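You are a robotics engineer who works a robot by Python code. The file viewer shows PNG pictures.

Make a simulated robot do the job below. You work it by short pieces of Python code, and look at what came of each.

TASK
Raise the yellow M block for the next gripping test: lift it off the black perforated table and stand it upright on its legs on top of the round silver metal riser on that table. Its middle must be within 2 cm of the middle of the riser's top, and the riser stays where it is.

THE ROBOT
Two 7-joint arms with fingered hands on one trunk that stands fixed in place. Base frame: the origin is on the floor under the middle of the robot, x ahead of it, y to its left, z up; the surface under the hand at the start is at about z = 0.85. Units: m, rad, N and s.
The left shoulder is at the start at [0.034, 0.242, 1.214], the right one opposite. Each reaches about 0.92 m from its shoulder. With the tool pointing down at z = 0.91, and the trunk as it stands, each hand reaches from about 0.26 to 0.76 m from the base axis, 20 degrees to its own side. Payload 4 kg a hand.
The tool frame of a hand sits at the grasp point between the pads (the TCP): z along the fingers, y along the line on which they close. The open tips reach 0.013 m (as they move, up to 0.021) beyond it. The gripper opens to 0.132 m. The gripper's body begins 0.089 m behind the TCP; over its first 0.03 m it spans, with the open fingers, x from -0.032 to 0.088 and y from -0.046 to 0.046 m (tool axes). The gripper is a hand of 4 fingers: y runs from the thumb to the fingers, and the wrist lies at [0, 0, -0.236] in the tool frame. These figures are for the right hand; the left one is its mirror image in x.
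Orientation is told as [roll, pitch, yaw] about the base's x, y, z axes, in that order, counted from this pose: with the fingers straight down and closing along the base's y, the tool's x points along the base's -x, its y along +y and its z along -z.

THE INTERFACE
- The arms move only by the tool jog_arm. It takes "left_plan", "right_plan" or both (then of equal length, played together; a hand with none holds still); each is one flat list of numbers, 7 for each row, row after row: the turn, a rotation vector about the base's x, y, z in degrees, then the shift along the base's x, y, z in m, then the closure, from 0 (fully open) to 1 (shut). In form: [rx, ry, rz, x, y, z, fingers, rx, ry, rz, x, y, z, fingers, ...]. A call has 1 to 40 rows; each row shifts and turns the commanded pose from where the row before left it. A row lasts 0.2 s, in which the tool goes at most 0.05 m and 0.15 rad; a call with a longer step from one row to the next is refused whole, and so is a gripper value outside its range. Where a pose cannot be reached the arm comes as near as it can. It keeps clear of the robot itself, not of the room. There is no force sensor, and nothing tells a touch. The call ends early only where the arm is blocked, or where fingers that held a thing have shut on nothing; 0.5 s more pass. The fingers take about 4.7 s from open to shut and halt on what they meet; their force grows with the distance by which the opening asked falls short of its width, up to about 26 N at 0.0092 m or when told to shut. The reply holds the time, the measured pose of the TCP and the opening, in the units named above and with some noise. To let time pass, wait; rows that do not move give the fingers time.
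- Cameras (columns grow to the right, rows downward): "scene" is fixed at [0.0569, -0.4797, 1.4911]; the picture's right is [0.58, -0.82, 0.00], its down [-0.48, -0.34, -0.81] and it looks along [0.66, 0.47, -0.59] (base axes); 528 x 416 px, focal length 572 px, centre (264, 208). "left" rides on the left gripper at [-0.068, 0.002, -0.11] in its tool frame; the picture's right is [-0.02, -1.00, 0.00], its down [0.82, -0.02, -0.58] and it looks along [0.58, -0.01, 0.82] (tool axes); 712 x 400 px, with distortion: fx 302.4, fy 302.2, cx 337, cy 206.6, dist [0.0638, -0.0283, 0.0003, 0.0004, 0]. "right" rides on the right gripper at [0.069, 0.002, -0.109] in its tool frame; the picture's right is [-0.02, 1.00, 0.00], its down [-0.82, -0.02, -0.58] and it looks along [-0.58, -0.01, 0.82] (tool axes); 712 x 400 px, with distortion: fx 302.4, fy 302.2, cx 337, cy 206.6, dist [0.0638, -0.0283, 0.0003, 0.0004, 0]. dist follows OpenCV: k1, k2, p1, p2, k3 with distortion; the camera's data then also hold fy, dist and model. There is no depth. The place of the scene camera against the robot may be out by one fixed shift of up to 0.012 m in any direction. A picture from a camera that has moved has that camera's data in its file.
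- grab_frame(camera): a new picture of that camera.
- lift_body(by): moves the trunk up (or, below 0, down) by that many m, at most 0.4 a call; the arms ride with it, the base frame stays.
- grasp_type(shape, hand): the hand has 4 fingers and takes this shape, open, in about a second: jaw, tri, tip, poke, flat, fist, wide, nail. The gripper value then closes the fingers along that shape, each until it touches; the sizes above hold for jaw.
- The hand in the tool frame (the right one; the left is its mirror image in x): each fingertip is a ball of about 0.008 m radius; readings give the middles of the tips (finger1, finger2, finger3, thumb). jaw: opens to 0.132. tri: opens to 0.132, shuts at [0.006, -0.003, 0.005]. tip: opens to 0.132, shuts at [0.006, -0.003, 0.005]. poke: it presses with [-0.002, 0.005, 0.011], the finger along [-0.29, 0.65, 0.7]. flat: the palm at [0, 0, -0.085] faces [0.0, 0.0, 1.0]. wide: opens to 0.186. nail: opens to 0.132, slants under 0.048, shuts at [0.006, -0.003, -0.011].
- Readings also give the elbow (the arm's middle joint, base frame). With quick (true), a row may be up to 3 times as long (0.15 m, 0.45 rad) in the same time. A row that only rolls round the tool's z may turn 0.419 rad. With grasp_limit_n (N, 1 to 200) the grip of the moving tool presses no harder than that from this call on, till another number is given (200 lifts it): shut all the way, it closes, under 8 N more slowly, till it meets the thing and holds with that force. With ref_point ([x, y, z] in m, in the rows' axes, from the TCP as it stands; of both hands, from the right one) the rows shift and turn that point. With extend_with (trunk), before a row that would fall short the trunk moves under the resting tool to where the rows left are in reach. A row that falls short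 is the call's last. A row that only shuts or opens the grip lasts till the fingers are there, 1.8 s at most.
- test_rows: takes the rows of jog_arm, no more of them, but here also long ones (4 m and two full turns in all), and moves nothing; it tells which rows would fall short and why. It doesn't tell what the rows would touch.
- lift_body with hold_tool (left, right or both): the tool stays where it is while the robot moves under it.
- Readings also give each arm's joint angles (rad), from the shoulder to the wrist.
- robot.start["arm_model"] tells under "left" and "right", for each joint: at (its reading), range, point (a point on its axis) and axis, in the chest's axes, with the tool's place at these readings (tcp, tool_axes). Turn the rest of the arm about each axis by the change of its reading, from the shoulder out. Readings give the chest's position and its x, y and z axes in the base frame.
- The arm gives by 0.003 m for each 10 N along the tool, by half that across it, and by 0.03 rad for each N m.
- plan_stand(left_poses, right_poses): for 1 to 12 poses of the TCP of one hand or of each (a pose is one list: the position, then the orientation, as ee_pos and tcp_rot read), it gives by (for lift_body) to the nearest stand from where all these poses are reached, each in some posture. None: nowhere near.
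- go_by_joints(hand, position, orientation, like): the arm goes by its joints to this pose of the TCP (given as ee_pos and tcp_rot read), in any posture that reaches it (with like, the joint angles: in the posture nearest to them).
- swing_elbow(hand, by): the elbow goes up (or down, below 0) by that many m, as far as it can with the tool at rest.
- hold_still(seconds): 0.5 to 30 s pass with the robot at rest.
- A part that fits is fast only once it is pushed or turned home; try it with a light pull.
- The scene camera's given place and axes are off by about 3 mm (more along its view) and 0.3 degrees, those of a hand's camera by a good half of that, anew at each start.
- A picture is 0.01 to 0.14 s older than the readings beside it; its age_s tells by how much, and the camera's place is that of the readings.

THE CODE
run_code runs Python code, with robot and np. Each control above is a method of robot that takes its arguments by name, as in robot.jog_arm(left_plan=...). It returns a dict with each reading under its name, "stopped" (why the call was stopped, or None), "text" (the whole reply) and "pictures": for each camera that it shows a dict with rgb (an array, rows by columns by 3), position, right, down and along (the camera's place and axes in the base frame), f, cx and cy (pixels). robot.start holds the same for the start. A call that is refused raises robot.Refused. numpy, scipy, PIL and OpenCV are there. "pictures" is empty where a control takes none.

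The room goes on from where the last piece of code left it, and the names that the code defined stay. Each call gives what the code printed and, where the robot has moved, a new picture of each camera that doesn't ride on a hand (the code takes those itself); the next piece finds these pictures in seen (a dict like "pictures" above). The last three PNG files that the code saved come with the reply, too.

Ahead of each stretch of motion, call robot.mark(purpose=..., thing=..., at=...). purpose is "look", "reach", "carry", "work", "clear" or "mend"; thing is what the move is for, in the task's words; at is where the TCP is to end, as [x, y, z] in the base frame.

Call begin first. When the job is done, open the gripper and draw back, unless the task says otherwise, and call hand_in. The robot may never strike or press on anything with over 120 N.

Request:
begin()

```text
The code runs in /workdir/runs/start0.
time: 0.0
left_ee_pos: [0.3953, 0.0589, 1.1494]
left_tcp_rot: [-0.001, 0.002, 0.0]
left_gripper_width: 0.1318
left_shape: jaw
left_fingertips: [[-0.0182, 0.075, 0.0055], [0.0188, 0.0739, 0.0049], [0.0182, -0.0743, 0.0049], [-0.0181, -0.0741, 0.0046]]
left_joint angles: [1.881, 0.463, -1.349, 1.923, -1.229, 1.798, -0.044]
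left_elbow: [0.3518, 0.3723, 1.3049]
right_ee_pos: [0.5347, -0.3805, 1.1809]
right_tcp_rot: [0.0, 0.003, -0.001]
right_gripper_width: 0.132
right_shape: jaw
right_fingertips: [[0.0184, 0.0741, 0.0047], [-0.0186, 0.0731, 0.005], [-0.0174, -0.0738, 0.0049], [0.0177, -0.0735, 0.0053]]
right_joint angles: [1.866, 0.915, -1.339, 1.412, -1.482, 2.011, 2.107]
right_elbow: [0.2648, -0.5035, 1.2775]
trunk travel left (down, up): [-0.44, 0.315]
chest position: [0.0148, 0.0005, 1.2138]
chest axes: [[0.9986, -0.0002, -0.053], [0.0002, 1.0, 0.0], [0.053, 0.0, 0.9986]]
at 0 s; pictures: scene
```

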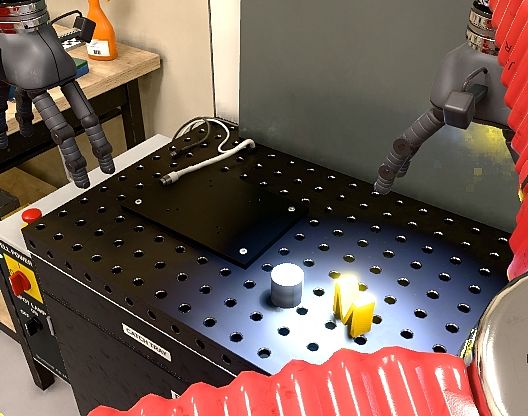

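```python
from PIL import Image
import cv2
print(robot.start.keys())
print(robot.start['arm_model'])
P={}
for c in ['scene','left','right']:
    r=robot.grab_frame(camera=c)
    P[c]=r['pictures'][c]
    print(c,{k:v for k,v in P[c].items() if k!='rgb'})
Image.fromarray(P['left']['rgb']).save('l.png')
Image.fromarray(P['right']['rgb']).resize((1424,800),Image.LANCZOS).save('r.png')
Image.fromarray(P['scene']['rgb']).crop((240,230,420,370)).resize((1260,980),Image.BICUBIC).save('s.png')
```

```text
dict_keys(['stopped', 'text', 'time', 'left_ee_pos', 'left_tcp_rot', 'left_gripper_width', 'left_shape', 'left_fingertips', 'left_joint angles', 'left_elbow', 'right_ee_pos', 'right_tcp_rot', 'right_gripper_width', 'right_shape', 'right_fingertips', 'right_joint angles', 'right_elbow', 'trunk travel left (down, up)', 'chest position', 'chest axes', 'pictures', 'arm_model'])
{'left': {'at': [1.88059, 0.46216, -1.34879, 1.92335, -1.22958, 1.79751, -0.04451], 'range': [[-1.15192, 2.96706], [-0.40143, 2.56563], [-2.56563, 2.56563], [0.03491, 2.51327], [-2.86234, 2.86234], [-2.00713, 2.00713], [-3.00197, 3.00197]], 'point': [[0.0188, 0.1705, 0.0015], [0.0188, 0.2424, 0.0015], [0.1092, 0.2897, 0.0305], [0.3309, 0.3732, 0.1088], [0.3625, 0.2751, 0.1441], [0.3694, 0.0591, 0.1945], [0.3723, 0.0591, 0.1396]], 'axis': [[0.0, -1.0, 0.0], [-0.3058, 0.0, 0.9521], [-0.8522, -0.4459, -0.2737], [0.3917, -0.1971, -0.8987], [-0.0313, 0.9734, -0.2271], [0.9976, 0.0444, 0.0527], [-0.0528, 0.0003, 0.9986]], 'slides': [False, False, False, False, False, False, False], 'tcp': [0.3819, 0.059, -0.0415], 'tool_axes': [[-0.9986, 0.0001, -0.0528], [0.0001, 1.0, -0.0003], [0.0528, -0.0003, -0.9986]]}, 'right': {'at': [1.86506, 0.91403, -1.33902, 1.41145, -1.48231, 2.01079, 2.10644], 'range': [[-1.15192, 2.96706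], [-0.40143, 2.56563], [-2.56563, 2.56563], [0.03491, 2.51327], [-2.86234, 2.86234], [-2.00713, 2.00713], [-3.00197, 3.00197]], 'point': [[0.0188, -0.1704, 0.0015], [0.0188, -0.2424, 0.0015], [0.0808, -0.3264, 0.0203], [0.246, -0.5041, 0.078], [0.3394, -0.483, 0.1299], [0.5069, -0.3807, 0.2335], [0.5098, -0.3807, 0.1786]], 'axis': [[0.0, -1.0, 0.0], [0.2909, 0.0, -0.9568], [0.5841, -0.792, 0.1776], [-0.4572, -0.1402, 0.8783], [0.7549, 0.4609, 0.4666], [-0.5088, 0.8605, -0.0268], [0.0528, 0.0001, -0.9986]], 'slides': [False, False, False, False, False, False, False], 'tcp': [0.5194, -0.3806, -0.0025], 'tool_axes': [[-0.9986, 0.0009, -0.0528], [0.0009, 1.0, 0.0002], [0.0528, 0.0001, -0.9986]]}}
scene {'position': array([ 0.0569, -0.4797,  1.4911]), 'right': array([ 0.5792, -0.8152,  0.    ]), 'down': array([-0.4784, -0.3399, -0.8097]), 'along': array([ 0.6601,  0.469 , -0.5868]), 'f': 571.5, 'cx': 264.0, 'cy': 208.0, 'age_s': 0.088}
left {'position': array([0.4643, 0.0597, 1.2592]), 'right': array([ 0.0255, -0.9997,  0.001 ]), 'down': array([-0.8153, -0.0202,  0.5787]), 'along': array([-0.5785, -0.0156, -0.8156]), 'f': 302.4, 'cx': 337.0, 'cy': 206.6, 'fy': 302.2, 'dist': array([ 0.0638, -0.0283,  0.0003,  0.0004,  0.    ]), 'model': 'radial', 'age_s': 0.049}
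right {'position': array([ 0.4651, -0.3789,  1.2912]), 'right': array([0.0269, 0.9996, 0.0015]), 'down': array([ 0.8172, -0.0228,  0.576 ]), 'along': array([ 0.5758, -0.0143, -0.8175]), 'f': 302.4, 'cx': 337.0, 'cy': 206.6, 'fy': 302.2, 'dist': array([ 0.0638, -0.0283,  0.0003,  0.0004,  0.    ]), 'model': 'radial', 'age_s': 0.025}
at 0 s; pictures: l.png, r.png, s.png
```

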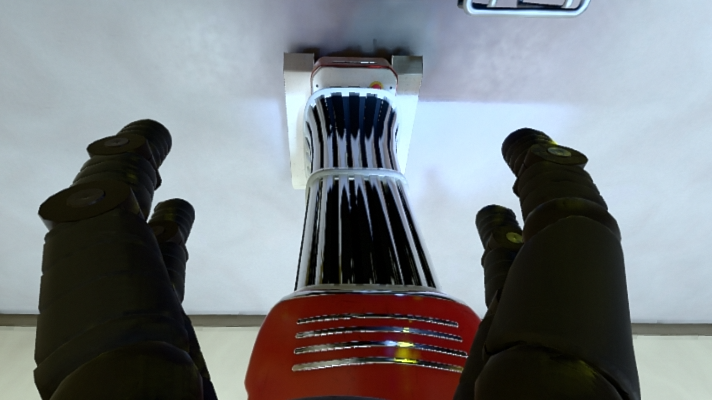

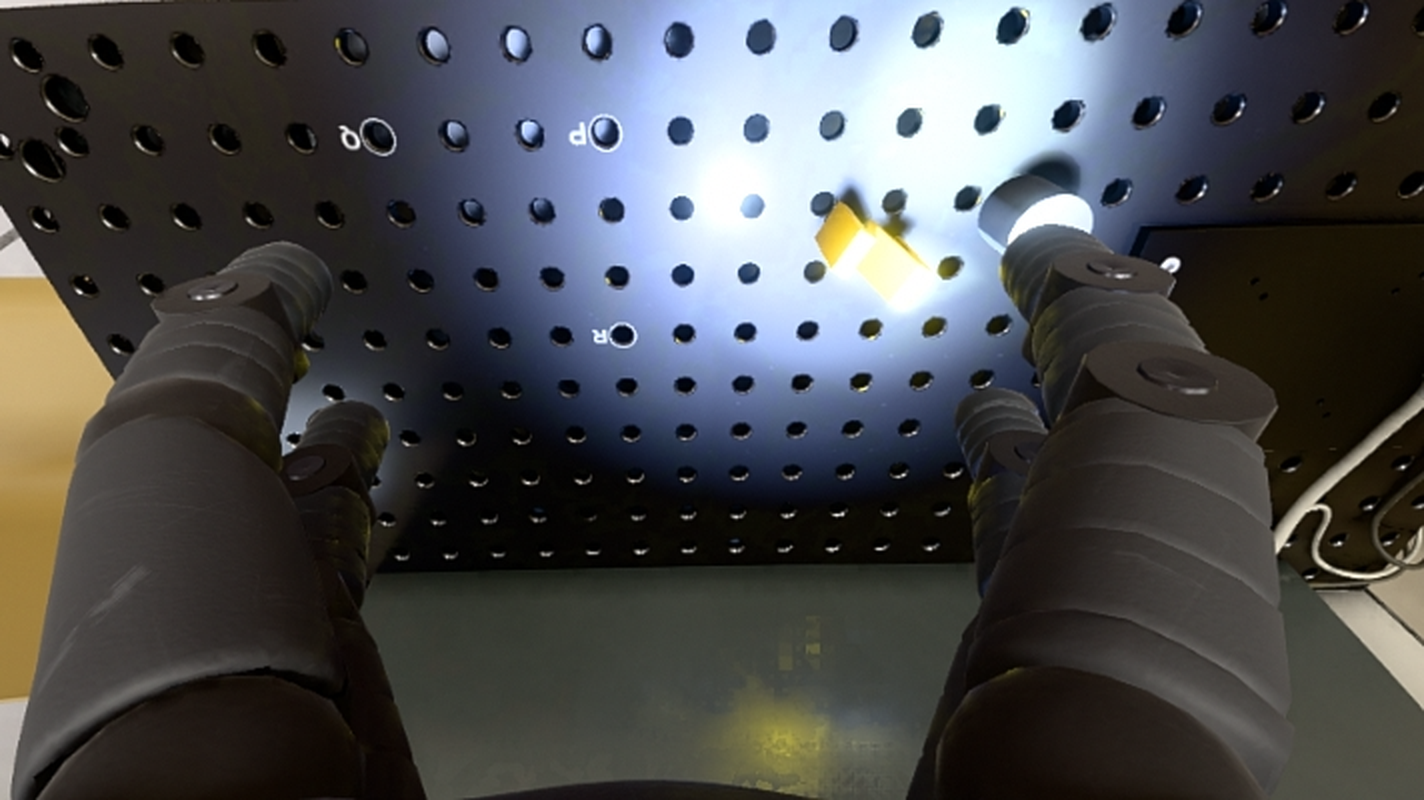

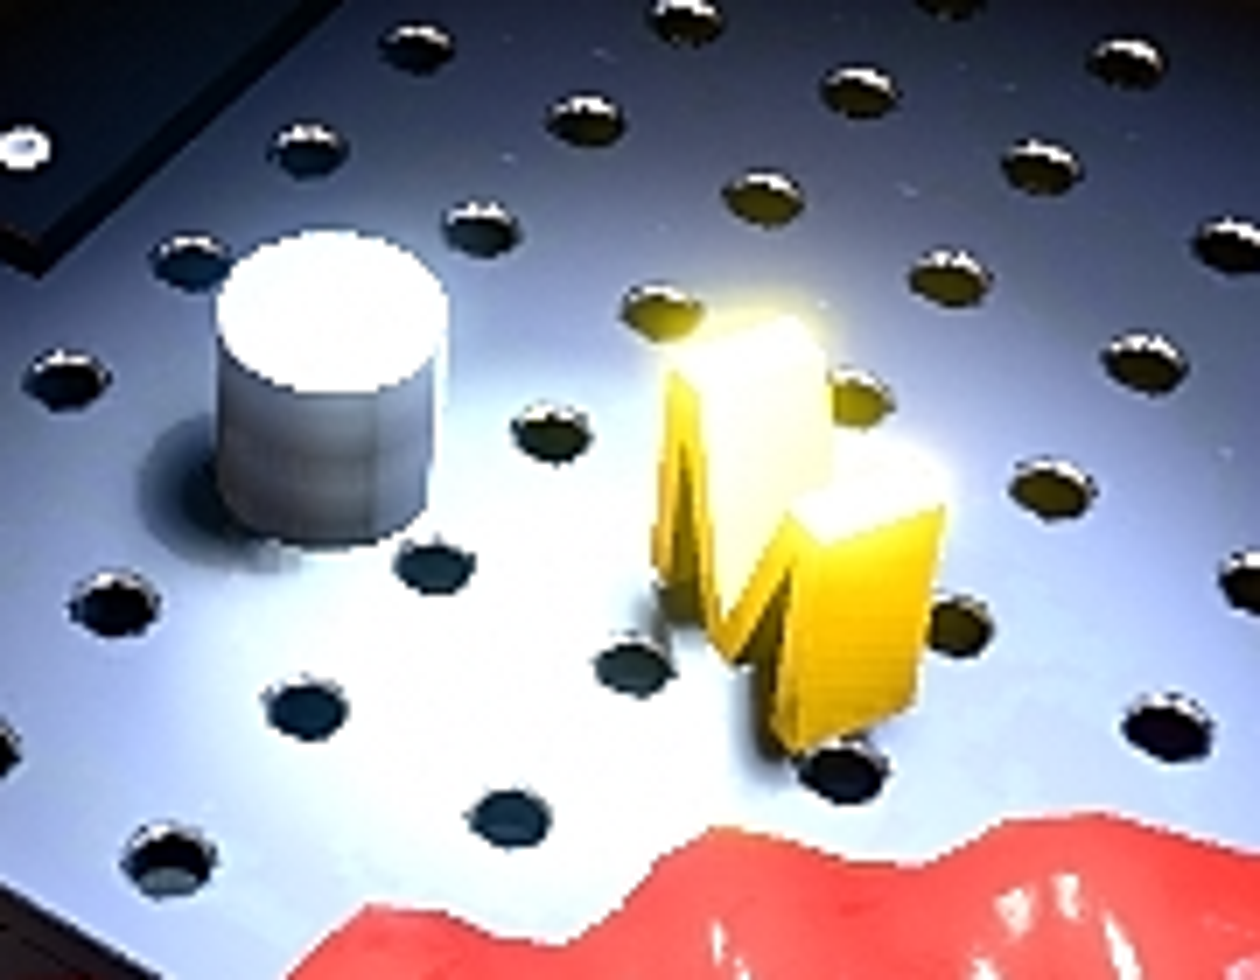

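```python
def ray(p,u,v):
    if 'dist' in p:
        K=np.array([[p['f'],0,p['cx']],[0,p['fy'],p['cy']],[0,0,1]])
        x,y=cv2.undistortPoints(np.array([[[u,v]]],float),K,np.array(p['dist']))[0,0]
    else:
        x,y=(u-p['cx'])/p['f'],(v-p['cy'])/p['f']
    d=p['along']+x*p['right']+y*p['down']
    return np.array(p['position']),d/np.linalg.norm(d)
def onz(p,u,v,z):
    o,d=ray(p,u,v); return o+d*(z-o[2])/d[2]
def proj(p,X):
    X=np.atleast_2d(X)-p['position']
    c=np.stack([X@p['right'],X@p['down'],X@p['along']],1)
    K=np.array([[p['f'],0,p['cx']],[0,p.get('fy',p['f']),p['cy']],[0,0,1]])
    return cv2.projectPoints(c,np.zeros(3),np.zeros(3),K,np.array(p.get('dist',np.zeros(5)),float))[0][:,0]
def tri(*obs):
    A=np.zeros((3,3));b=np.zeros(3);R=[ray(*o) for o in obs]
    for o,d in R:
        M=np.eye(3)-np.outer(d,d);A+=M;b+=M@o
    X=np.linalg.solve(A,b)
    return X,[np.linalg.norm(np.cross(X-o,d)) for o,d in R]
def avg(c,n=6):
    ps=[robot.grab_frame(camera=c)['pictures'][c] for i in range(n)]
    p=dict(ps[0]);p['rgb']=np.mean([q['rgb'] for q in ps],0).astype(np.uint8)
    for k in ['position','right','down','along']: p[k]=np.mean([q[k] for q in ps],0)
    return p
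def zoom(p,box,s,name,pts=None,lines=None):
    im=Image.fromarray(p['rgb']).crop(box).resize(((box[2]-box[0])*s,(box[3]-box[1])*s),Image.BICUBIC)
    a=np.array(im)
    f=lambda q:(int(round((q[0]+.5-box[0])*s)),int(round((q[1]+.5-box[1])*s)))
    if pts is not None:
        for q in proj(p,np.array(pts)): cv2.circle(a,f(q),3,(255,0,0),-1)
    if lines is not None:
        for L in lines:
            q=proj(p,np.array(L))
            for i in range(len(q)-1): cv2.line(a,f(q[i]),f(q[i+1]),(255,0,0),1)
    Image.fromarray(a).save(name)
S0=avg('scene');R0=avg('right')
zoom(R0,(395,70,565,170),8,'r.png')
zoom(S0,(320,260,390,345),12,'s.png')
zoom(S0,(0,0,528,416),3,'s2.png')
sc=lambda x,y:(240+x/7-.5,230+y/7-.5)
for n,q in dict(h1=(845,773),h2=(635,665),h3=(435,565),h4=(552,432),h5=(955,627),h6=(1050,490),h7=(510,818),h8=(305,710),h9=(1167,728),m1=(795,755),m2=(915,705),m3=(655,565)).items():
    print(n,onz(S0,*sc(*q),0.85).round(4))
for q in [(823,203),(895,201),(967,198),(950,267),(815,271),(871,328),(751,206),(832,125),(909,122),(988,119),(748,273)]:
    print(q,onz(R0,q[0]/2-.5,q[1]/2-.5,0.85).round(4))
```

```text
h1 [ 0.5931 -0.2698  0.85  ]
h2 [ 0.5938 -0.2194  0.85  ]
h3 [ 0.5938 -0.169   0.85  ]
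h4 [ 0.6442 -0.1686  0.85  ]
h5 [ 0.6432 -0.2701  0.85  ]
h6 [ 0.6929 -0.2689  0.85  ]
h7 [ 0.5428 -0.2195  0.85  ]
h8 [ 0.5426 -0.1691  0.85  ]
h9 [ 0.6431 -0.3191  0.85  ]
m1 [ 0.5914 -0.2591  0.85  ]
m2 [ 0.6183 -0.2732  0.85  ]
m3 [ 0.6217 -0.2083  0.85  ]
(823, 203) [ 0.5952 -0.2766  0.85  ]
(895, 201) [ 0.5957 -0.2262  0.85  ]
(967, 198) [ 0.5957 -0.1766  0.85  ]
(950, 267) [ 0.646  -0.1761  0.85  ]
(815, 271) [ 0.6455 -0.2766  0.85  ]
(871, 328) [ 0.6953 -0.2265  0.85  ]
(751, 206) [ 0.5955 -0.3275  0.85  ]
(832, 125) [ 0.5452 -0.2769  0.85  ]
(909, 122) [ 0.5454 -0.2269  0.85  ]
(988, 119) [ 0.5458 -0.1762  0.85  ]
(748, 273) [ 0.6455 -0.3274  0.85  ]
at 0 s; pictures: r.png, s.png, s2.png
```

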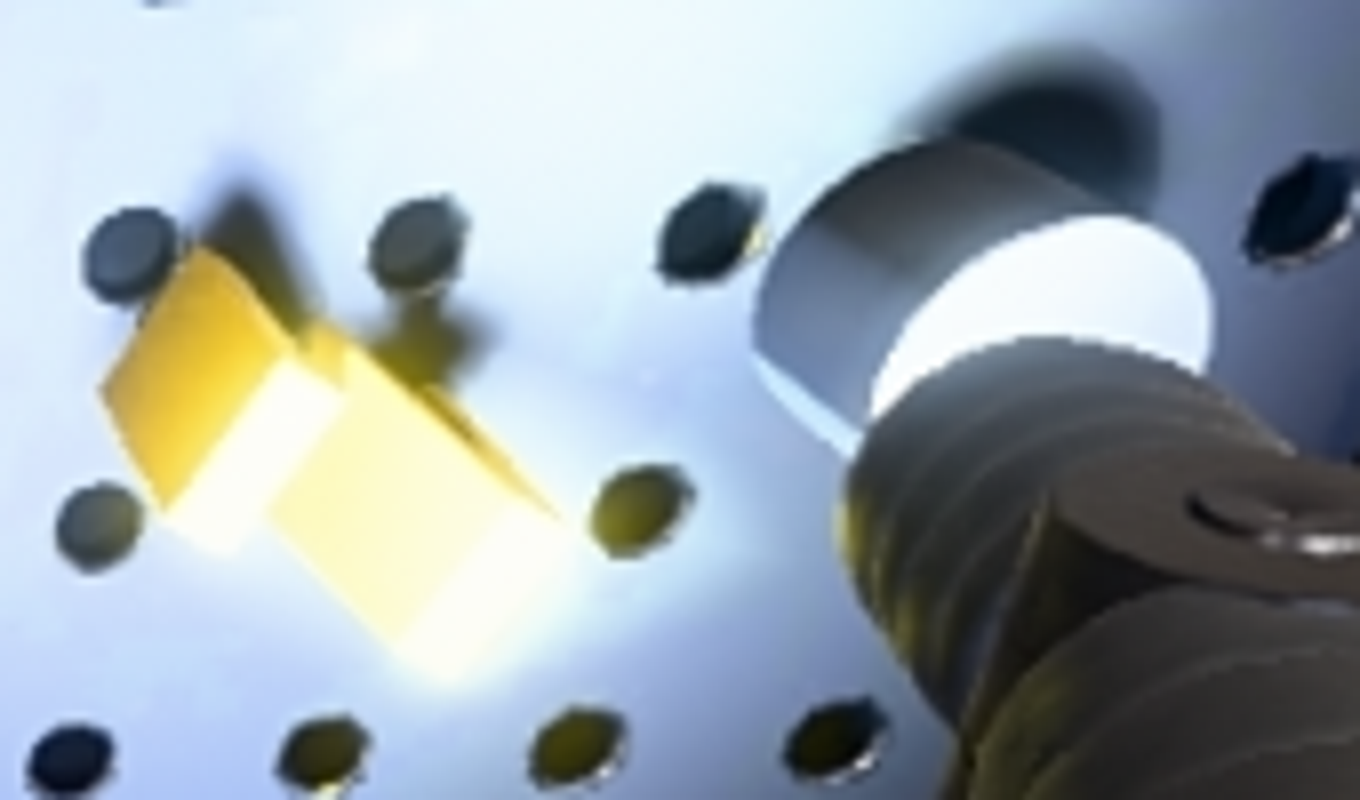

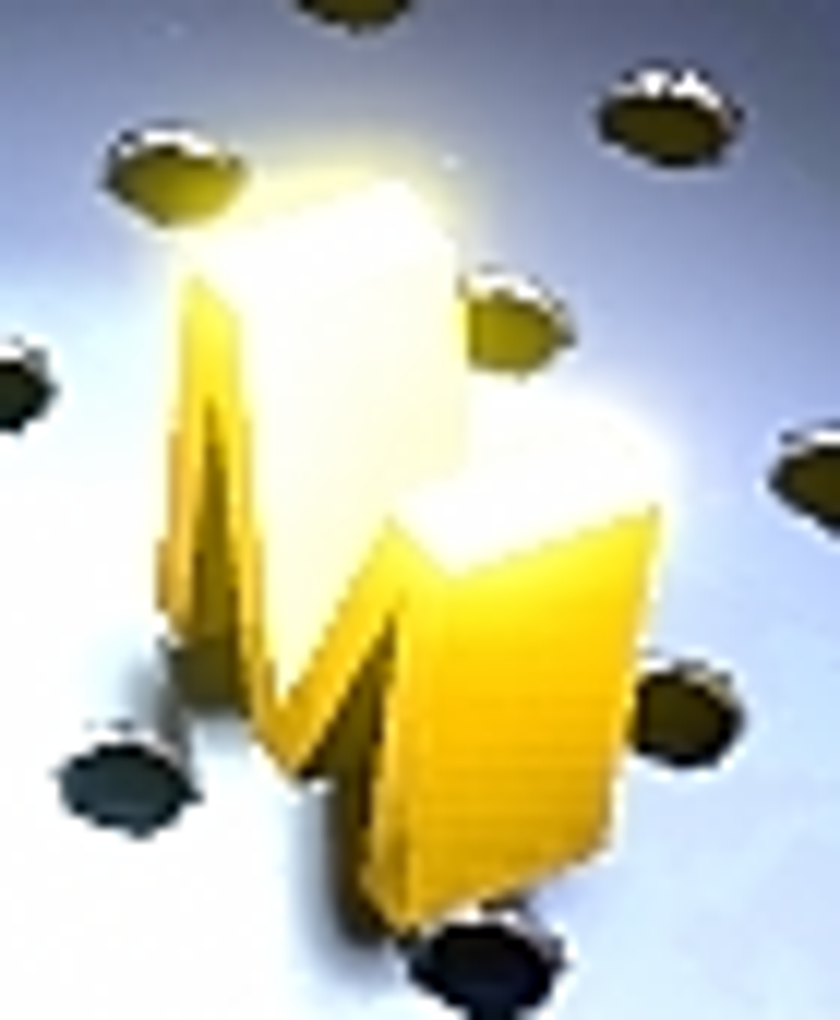

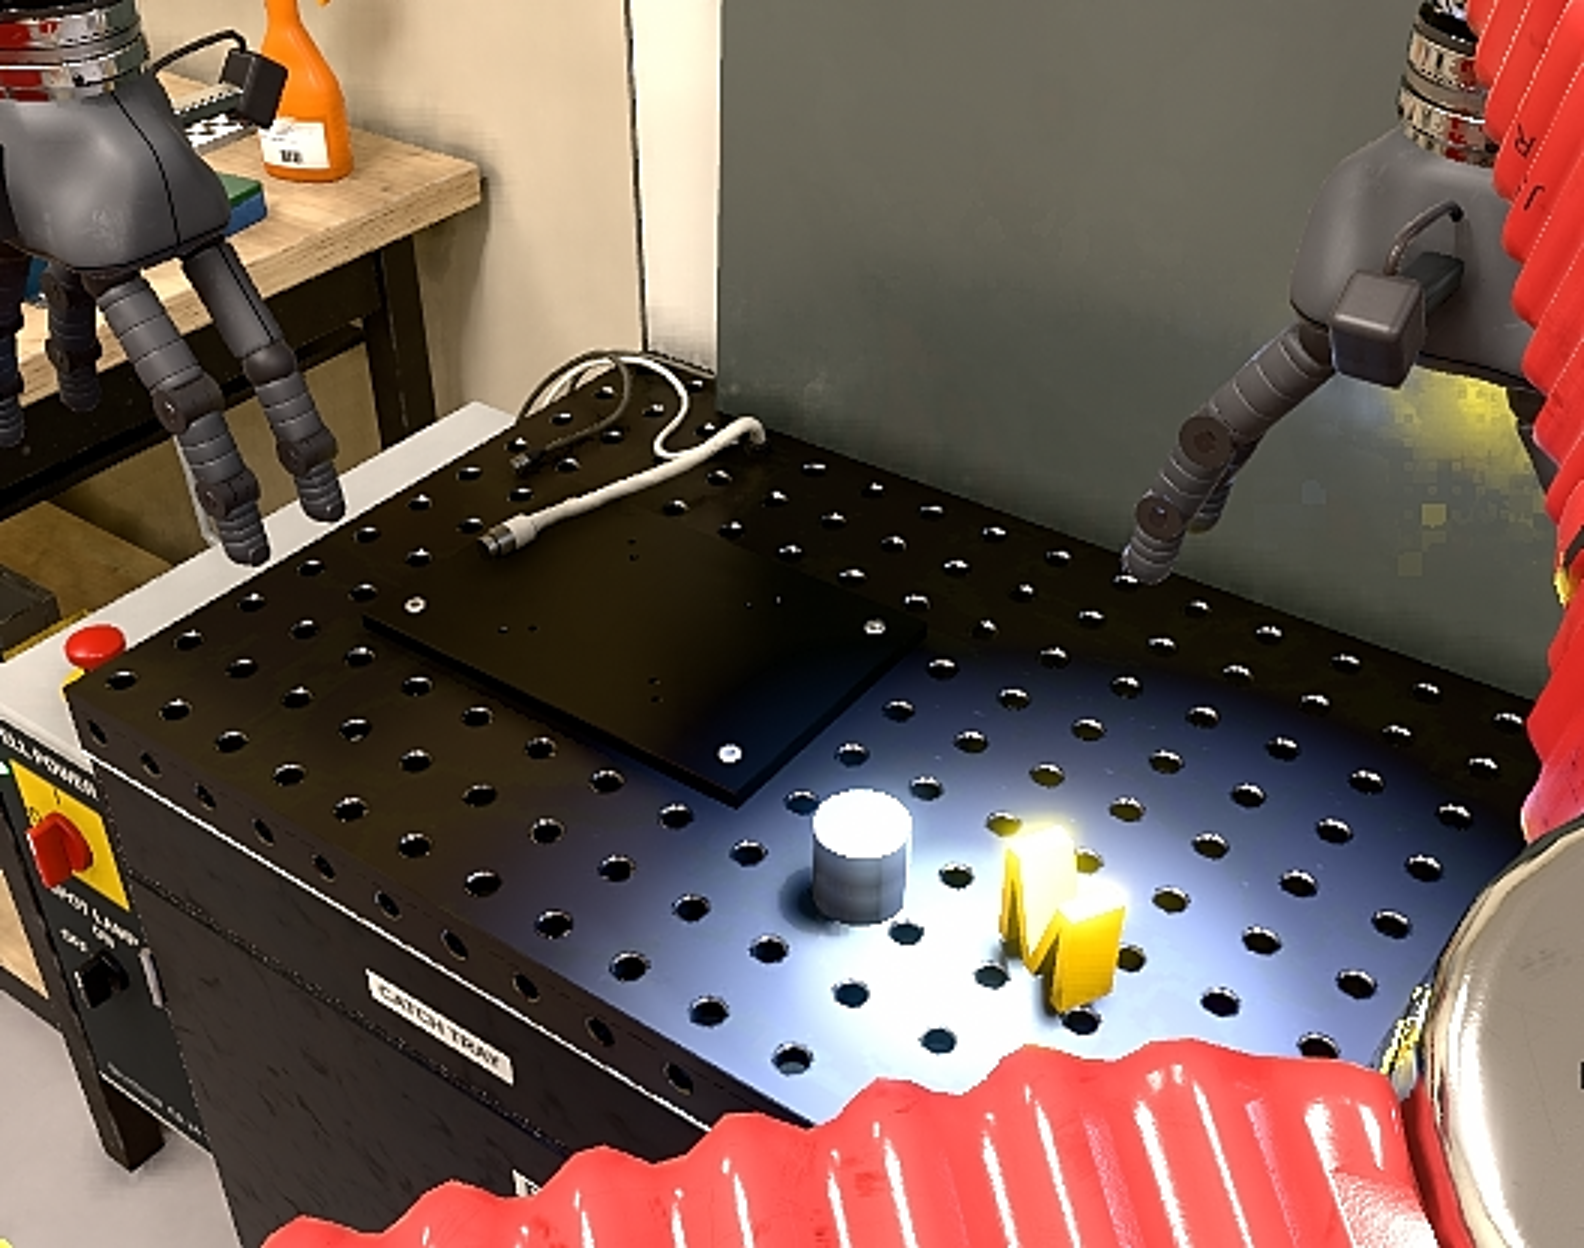

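```python
from scipy.optimize import least_squares
from scipy.spatial.transform import Rotation as Rot
from scipy.ndimage import map_coordinates
def rect(p,x0,x1,y0,y1,z,res=0.0002):
    xs=np.arange(x1,x0,-res);ys=np.arange(y1,y0,-res)
    X,Y=np.meshgrid(xs,ys,indexing='ij')
    q=fproj(p,np.stack([X.ravel(),Y.ravel(),np.full(X.size,z)],1)).reshape(*X.shape,2).astype(np.float32)
    return cv2.remap(p['rgb'],q[...,0],q[...,1],cv2.INTER_CUBIC)
def fproj(p,X):
    X=np.atleast_2d(X)-p['position']
    z=X@p['along'];x=X@p['right']/z;y=X@p['down']/z
    if 'dist' in p:
        k1,k2,p1,p2,k3=p['dist'];r2=x*x+y*y;g=1+k1*r2+k2*r2*r2
        x,y=x*g+2*p1*x*y+p2*(r2+2*x*x),y*g+p1*(r2+2*y*y)+2*p2*x*y
    return np.stack([p['f']*x+p['cx'],p.get('fy',p['f'])*y+p['cy']],1)
def hole(p,x,y,z=0.85,w=0.016):
    res=0.0004
    a=rect(p,x-w,x+w,y-w,y+w,z,res).astype(float).mean(2)
    n,m=a.shape
    I,J=np.mgrid[:n,:m];rr=np.hypot(I-n/2,J-m/2)*res
    A=np.stack([np.ones_like(I),I,J,I*I,J*J,I*J],-1).astype(float)
    k=rr>0.013
    co=np.linalg.lstsq(A[k],a[k],rcond=None)[0];bg=A@co
    if np.std((a-bg)[k])>6 or bg.mean()<45: return None
    msk=(np.abs(a-bg)>0.33*bg).astype(np.uint8)*(rr<0.013)
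    pts=np.argwhere(msk)
    if len(pts)<300: return None
    h=cv2.convexHull(pts.astype(np.int32));mo=cv2.moments(h)
    ci,cj=mo['m10']/mo['m00'],mo['m01']/mo['m00'];d=2*np.sqrt(mo['m00']/np.pi)*res
    if not 0.014<d<0.021: return None
    return np.array([x+w-ci*res,y+w-cj*res,z]),d
def holes(p,ox,oy,z=0.85):
    out=[]
    for i in range(-2,7):
        for j in range(-8,8):
            x,y=ox+0.0502*i,oy+0.0502*j
            X=np.array([x,y,z])-p['position']
            if X@p['along']/np.linalg.norm(X)<0.6: continue
            q=fproj(p,np.array([x,y,z]))[0]
            if not(10<q[0]<p['rgb'].shape[1]-10 and 10<q[1]<p['rgb'].shape[0]-10): continue
            h=hole(p,x,y,z)
            if h: out.append((i,j,fproj(p,h[0])[0],h[0],h[1]))
    return out
HS=holes(S0,0.5935,-0.2195);HR=holes(R0,0.5955,-0.2265)
def adj(p,v):
    q=dict(p);R=Rot.from_rotvec(v[:3])
    for k in['right','down','along']: q[k]=R.apply(p[k])
    q['position']=p['position']+v[3:6];return q
def fitcam(p,H,g):
    G=np.array([[g[0]+.05*i,g[1]+.05*j,g[2]] for i,j,*_ in H]);U=np.array([h[2] for h in H])
    r=least_squares(lambda v:(fproj(adj(p,v),G)-U).ravel(),np.zeros(6),loss='soft_l1',f_scale=.3)
    print(len(H),'rot deg',np.degrees(r.x[:3]).round(2),'shift',r.x[3:].round(4),'rms',np.sqrt(np.mean(r.fun**2)).round(3),'d',np.mean([h[4] for h in H]).round(4))
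    return adj(p,r.x)
g=[0.5955,-0.2265,0.85]
S0c=fitcam(S0,HS,g);R0c=fitcam(R0,HR,g)
s=lambda x,y:(S0c,320+x/12-.5,260+y/12-.5)
r_=lambda x,y:(R0c,395+x/8-.5,70+y/8-.5)
for n,a,b in [('bot near front',(405,932),(200,243)),('bot near back',(607,850),(100,392)),('top near front',(447,575),(287,355)),('top near back',(660,508),(165,520)),('top far front',(185,262),(567,525)),('top far back',(400,180),(448,682)),('top near inner',(392,512),(342,392))]:
    print(n,tri(s(*a),r_(*b))[0].round(4),np.round(tri(s(*a),r_(*b))[1],4),onz(*s(*a),.85).round(4),onz(*r_(*b),.85).round(4))
zoom(S0,(260,255,315,315),16,'s.png')
```

```text
22 rot deg [-0.32  0.06 -0.08] shift [ 0.0035 -0.0024  0.0008] rms 0.247 d 0.0193
49 rot deg [-0.17 -0.17  0.07] shift [-0.0013  0.0016 -0.0016] rms 0.147 d 0.0185
bot near front [ 0.5931 -0.2659  0.8515] [0.0007 0.0007] [ 0.5943 -0.2661  0.85  ] [ 0.5935 -0.2648  0.85  ]
bot near back [ 0.619  -0.2801  0.8515] [0.0005 0.0005] [ 0.6203 -0.2802  0.85  ] [ 0.6195 -0.2793  0.85  ]
top near front [ 0.5924 -0.2655  0.9129] [0.0003 0.0003] [ 0.6502 -0.2424  0.85  ] [ 0.6139 -0.2464  0.85  ]
top near back [ 0.6202 -0.2796  0.9089] [0.0001 0.0001] [ 0.6768 -0.2592  0.85  ] [ 0.6445 -0.2643  0.85  ]
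top far front [ 0.6228 -0.2145  0.9103] [0.0004 0.0004] [ 0.6812 -0.1863  0.85  ] [ 0.648  -0.1891  0.85  ]
top far back [ 0.6491 -0.2294  0.9124] [0. 0.] [ 0.7125 -0.2022  0.85  ] [ 0.6797 -0.2049  0.85  ]
top near inner [ 0.5991 -0.2552  0.9113] [0. 0.] [ 0.656  -0.2313  0.85  ] [ 0.621  -0.2354  0.85  ]
at 0 s; pictures: s.png
```

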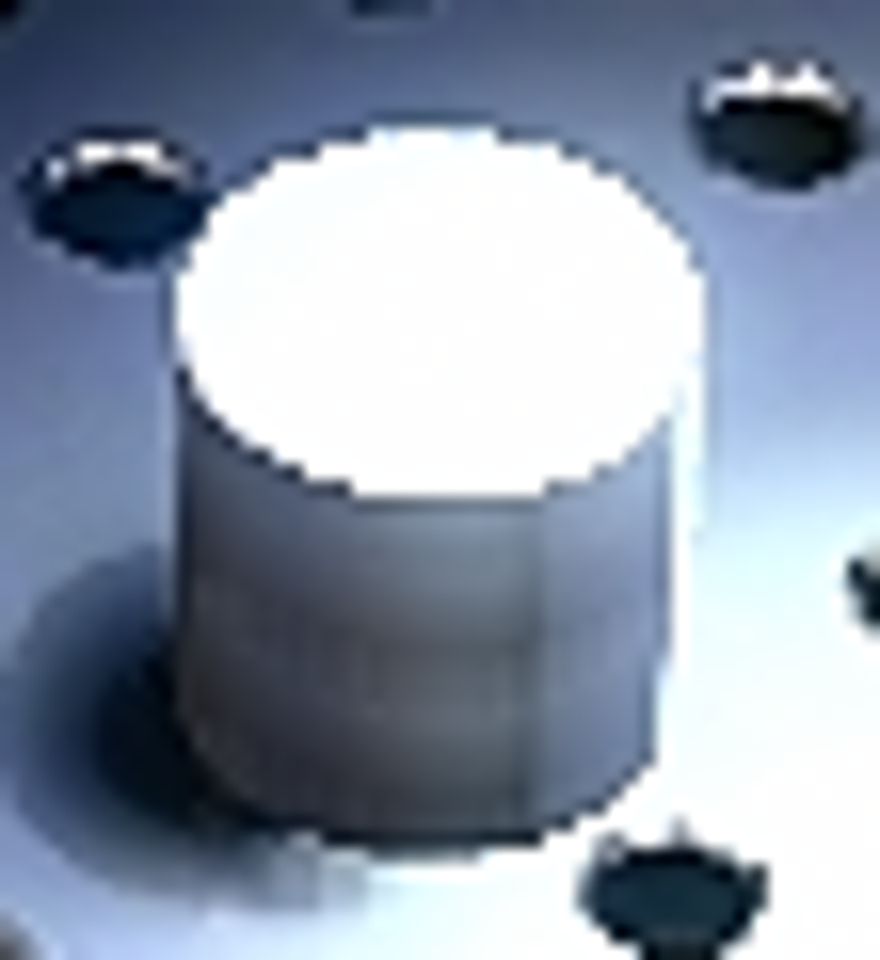

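```python
s2=lambda x,y:(S0c,260+x/16-.5,255+y/16-.5)
top=[s2(*q) for q in [(172,310),(215,212),(300,153),(430,125),(560,148),(650,205),(708,310),(672,405),(590,468),(450,500),(300,468),(210,400)]]+[r_(*q) for q in [(872,400),(905,325),(960,265),(1030,228),(1100,213),(1170,232),(1210,290),(1210,350)]]
bot=[s2(*q) for q in [(200,755),(290,825),(420,853),(540,835),(630,782)]]+[r_(*q) for q in [(753,320),(775,250),(830,185),(890,150),(950,137)]]
def res(v):
    return [np.linalg.norm(onz(*o,v[2])[:2]-v[:2])-v[3] for o in top]+[np.linalg.norm(onz(*o,.8505)[:2]-v[:2])-v[3] for o in bot]
f=least_squares(res,[.61,-.14,.89,.025]);print(f.x.round(4),np.round(f.fun,4))
RIS=f.x
circ=lambda c,r,z:[[c[0]+r*np.cos(t),c[1]+r*np.sin(t),z] for t in np.linspace(0,2*np.pi,60)]
def box(c,yaw,w=.0595,d=.030,h=.06):
    a=np.array([np.cos(yaw),np.sin(yaw),0]);b=np.array([-a[1],a[0],0]);c=np.array(c)
    B=[c+a*w/2*i+b*d/2*j for i,j in[(1,1),(1,-1),(-1,-1),(-1,1),(1,1)]];T=[x+[0,0,h] for x in B]
    return [B,T]+[[B[i],T[i]] for i in range(4)]
Mc=np.array([.6213,-.2472,.8508]);Myaw=np.radians(60.5)
L=box(Mc,Myaw)+[circ(RIS,RIS[3],RIS[2]),circ(RIS,RIS[3],.8505)]
zoom(S0c,(260,250,390,345),10,'s.png',lines=L);zoom(R0c,(395,70,565,170),8,'r.png',lines=L)
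# front face rectified
a=np.array([np.cos(Myaw),np.sin(Myaw),0]);b=np.array([-a[1],a[0],0])
U,V=np.meshgrid(np.arange(.04,-.04,-.0001),np.arange(.07,-.01,-.0001))
X=Mc+b*.015+U[...,None]*a+V[...,None]*np.array([0,0,1])
q=fproj(S0c,X.reshape(-1,3)).reshape(*U.shape,2).astype(np.float32)
im=cv2.remap(S0['rgb'],q[...,0],q[...,1],cv2.INTER_CUBIC);cv2.line(im,(0,700),(800,700),(255,0,0),1)
Image.fromarray(im).save('f.png')
```

```text
[ 0.6065 -0.1407  0.8981  0.0256] [-0.0004 -0.0006 -0.0001  0.0007  0.0007  0.0001  0.0002 -0.0003 -0.0001
  0.0003 -0.0001 -0.0005 -0.0002  0.0003  0.001   0.0007  0.0008  0.0004
 -0.0001 -0.0003 -0.0005 -0.0004 -0.0007 -0.0008 -0.0008 -0.0006 -0.
  0.0004  0.0005  0.0004]
at 0 s; pictures: s.png, r.png, f.png
```

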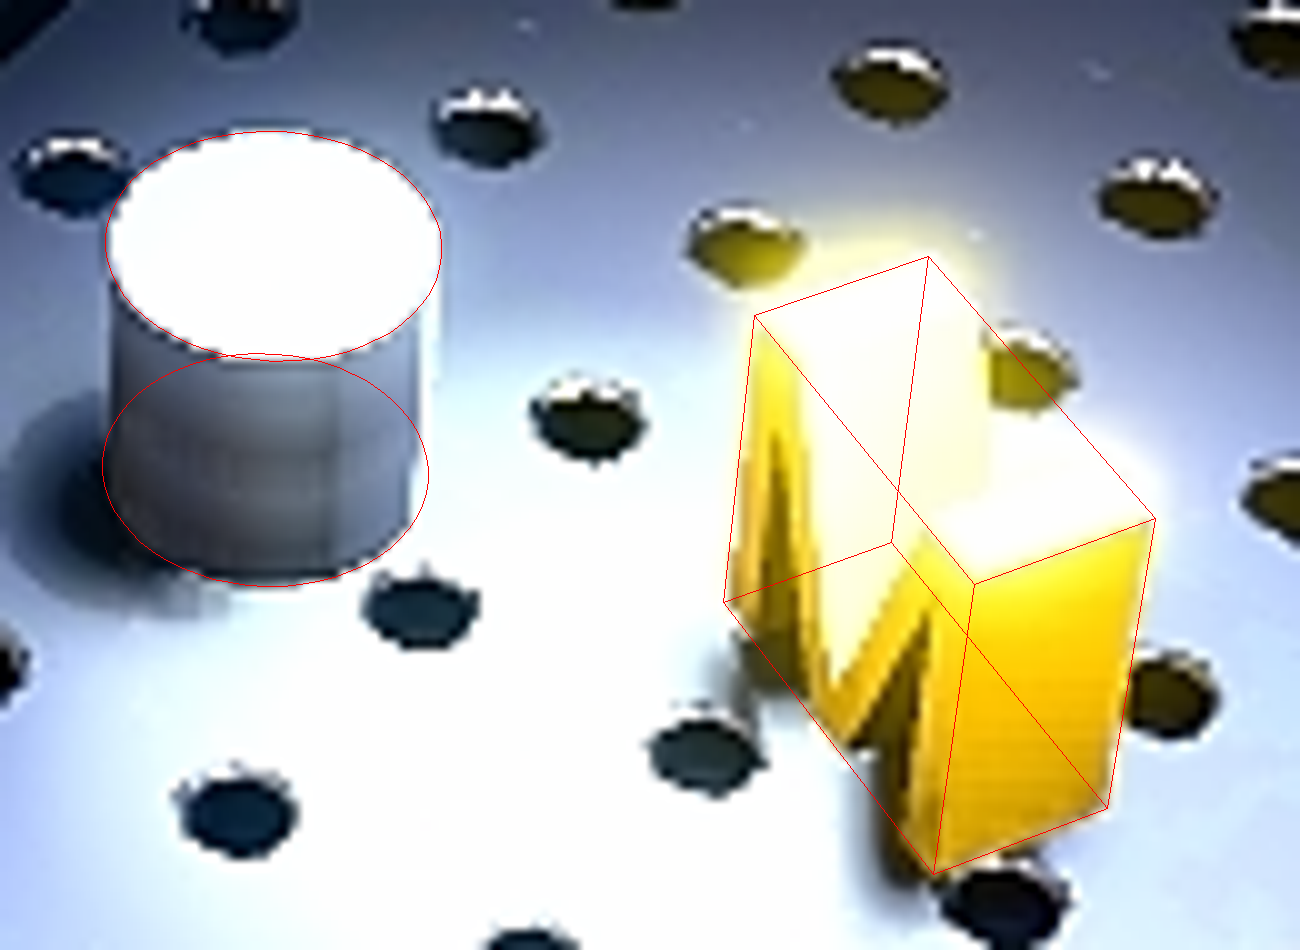

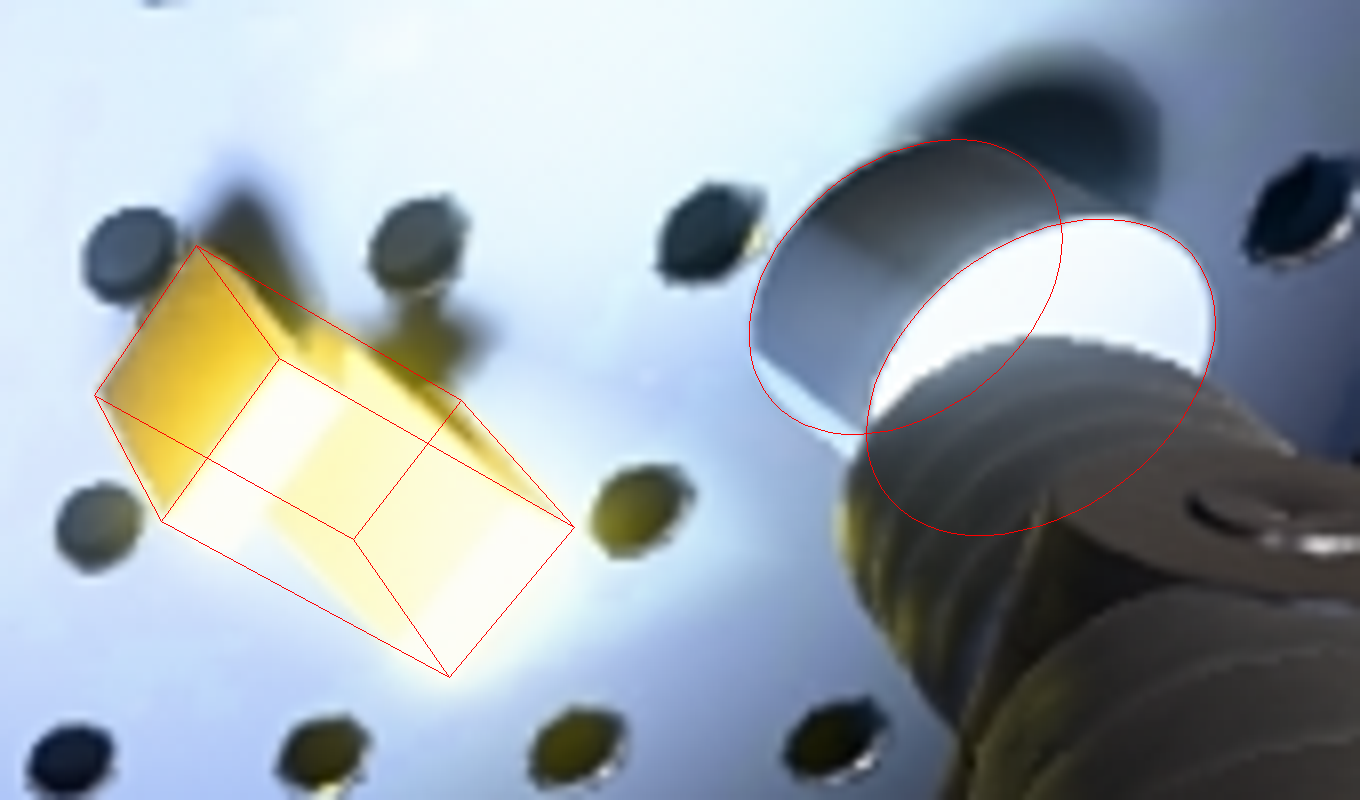

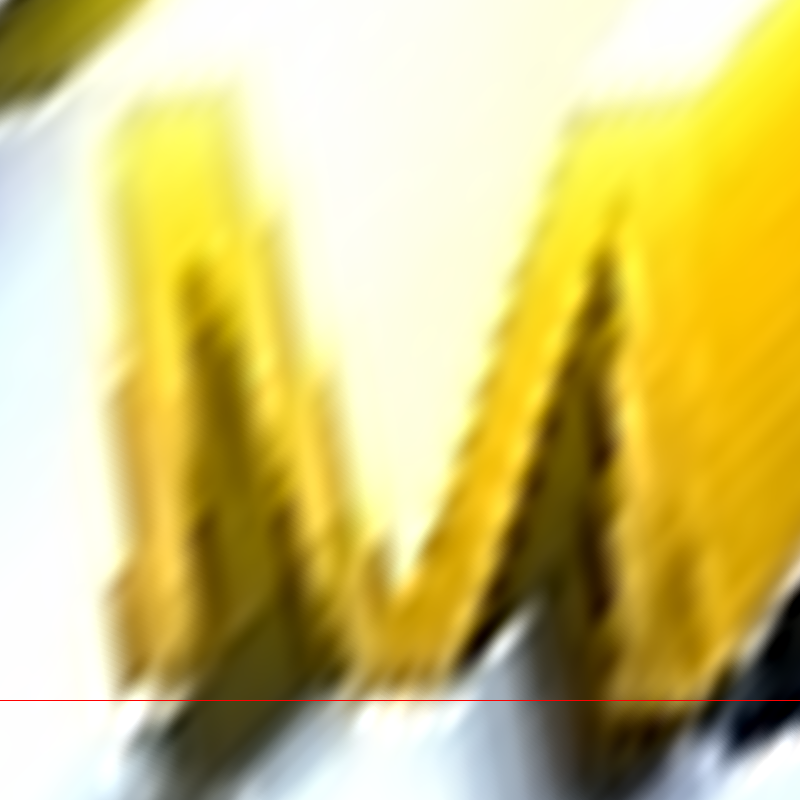

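```python
def prof(n):
    t=np.linspace(0,1,n+1);return (1-np.cos(np.pi*t))/2
def rows(dp,rot=(0,0,0),n=8,g0=0,g1=None):
    g1=g0 if g1 is None else g1
    s_=prof(n);out=[]
    for i in range(n):
        d=s_[i+1]-s_[i]
        out+=list(np.array(rot,float)*d)+list(np.array(dp,float)*d)+[g0+(g1-g0)*(i+1)/n]
    return [float(x) for x in out]
st=robot.grab_frame(camera='right')
p0=np.array(st['right_ee_pos']);print(p0,st['right_tcp_rot'])
pre=np.array([.6213,-.2472,.965])
plan1=rows(pre-p0,(0,0,60.5),14,0,.5)
t=robot.test_rows(right_plan=plan1+rows([0,0,-.065],n=5,g0=.5)+rows([0,0,.07],n=5,g0=.5)+rows([-.015,.1065,0],n=5,g0=.5)+rows([0,0,-.022],n=3,g0=.5))
print(t['text'])
```

```text
Traceback (most recent call last):
  File "code5", line 12, in <module>
    p0=np.array(st['right_ee_pos']);print(p0,st['right_tcp_rot'])
                ~~^^^^^^^^^^^^^^^^
KeyError: 'right_ee_pos'
at 0 s; pictures: none, as the robot has not moved
```

```python
p0=np.array(robot.start['right_ee_pos'])
pre=np.array([.6213,-.2472,.965])
plan1=rows(pre-p0,(0,0,60.5),14,0,.5)
t=robot.test_rows(right_plan=plan1+rows([0,0,-.065],n=5,g0=.5)+rows([0,0,.07],n=5,g0=.5)+rows([-.015,.1065,0],n=5,g0=.5)+rows([0,0,-.022],n=3,g0=.5))
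print(t['text'])
```

```text
every row is in reach
right fingertips at the last pose, as now bent (base frame): [[0.532, -0.12, 0.945], [0.55, -0.089, 0.945], [0.678, -0.162, 0.945], [0.661, -0.193, 0.945]]
at 0 s; pictures: scene
```

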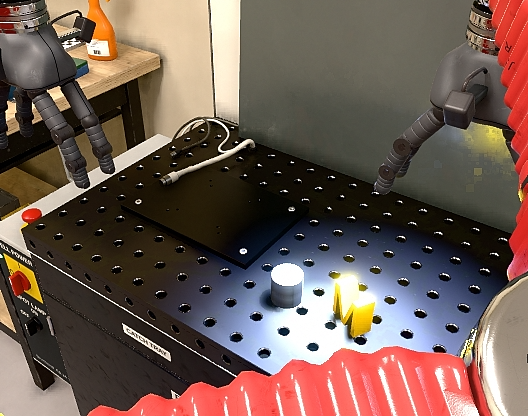

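```python
robot.mark(purpose='reach',thing='yellow M block',at=[.6213,-.2472,.900])
r1=robot.jog_arm(right_plan=plan1);print(r1['text'])
S1=avg('scene');R1=avg('right')
def withc(pc,p):
    q=dict(pc);q['rgb']=p['rgb'];return q
zoom(R1,(0,0,712,400),2,'r.png',lines=L)
zoom(withc(S0c,S1),(200,100,480,380),4,'s.png',lines=L)
```

```text
time: 4.0
left_ee_pos: [0.3953, 0.0588, 1.1494]
left_tcp_rot: [-0.001, 0.002, 0.0]
left_gripper_width: 0.1318
left_shape: jaw
left_fingertips: [[-0.0182, 0.075, 0.0055], [0.0188, 0.0739, 0.0049], [0.0182, -0.0743, 0.0049], [-0.0181, -0.0741, 0.0046]]
left_joint angles: [1.88, 0.461, -1.349, 1.922, -1.229, 1.798, -0.044]
left_elbow: [0.3518, 0.3723, 1.3049]
right_ee_pos: [0.6195, -0.2469, 0.9669]
right_tcp_rot: [-0.001, 0.003, 1.052]
right_gripper_width: 0.0648
right_shape: jaw
right_fingertips: [[0.0182, 0.0403, 0.0052], [-0.0178, 0.0404, 0.0046], [-0.019, -0.0395, 0.0051], [0.0174, -0.0411, 0.0047]]
right_joint angles: [1.632, 0.609, -1.613, 1.26, -1.555, 1.543, 1.169]
right_elbow: [0.3412, -0.4187, 1.2158]
right joints allow a turn about the tool's z of: [1.745, -4.014]
trunk travel left (down, up): [-0.44, 0.315]
chest position: [0.0149, 0.0005, 1.2139]
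chest axes: [[0.9986, -0.0002, -0.053], [0.0002, 1.0, 0.0], [0.053, 0.0, 0.9986]]
at 4 s; pictures: scene, r.png, s.png
```

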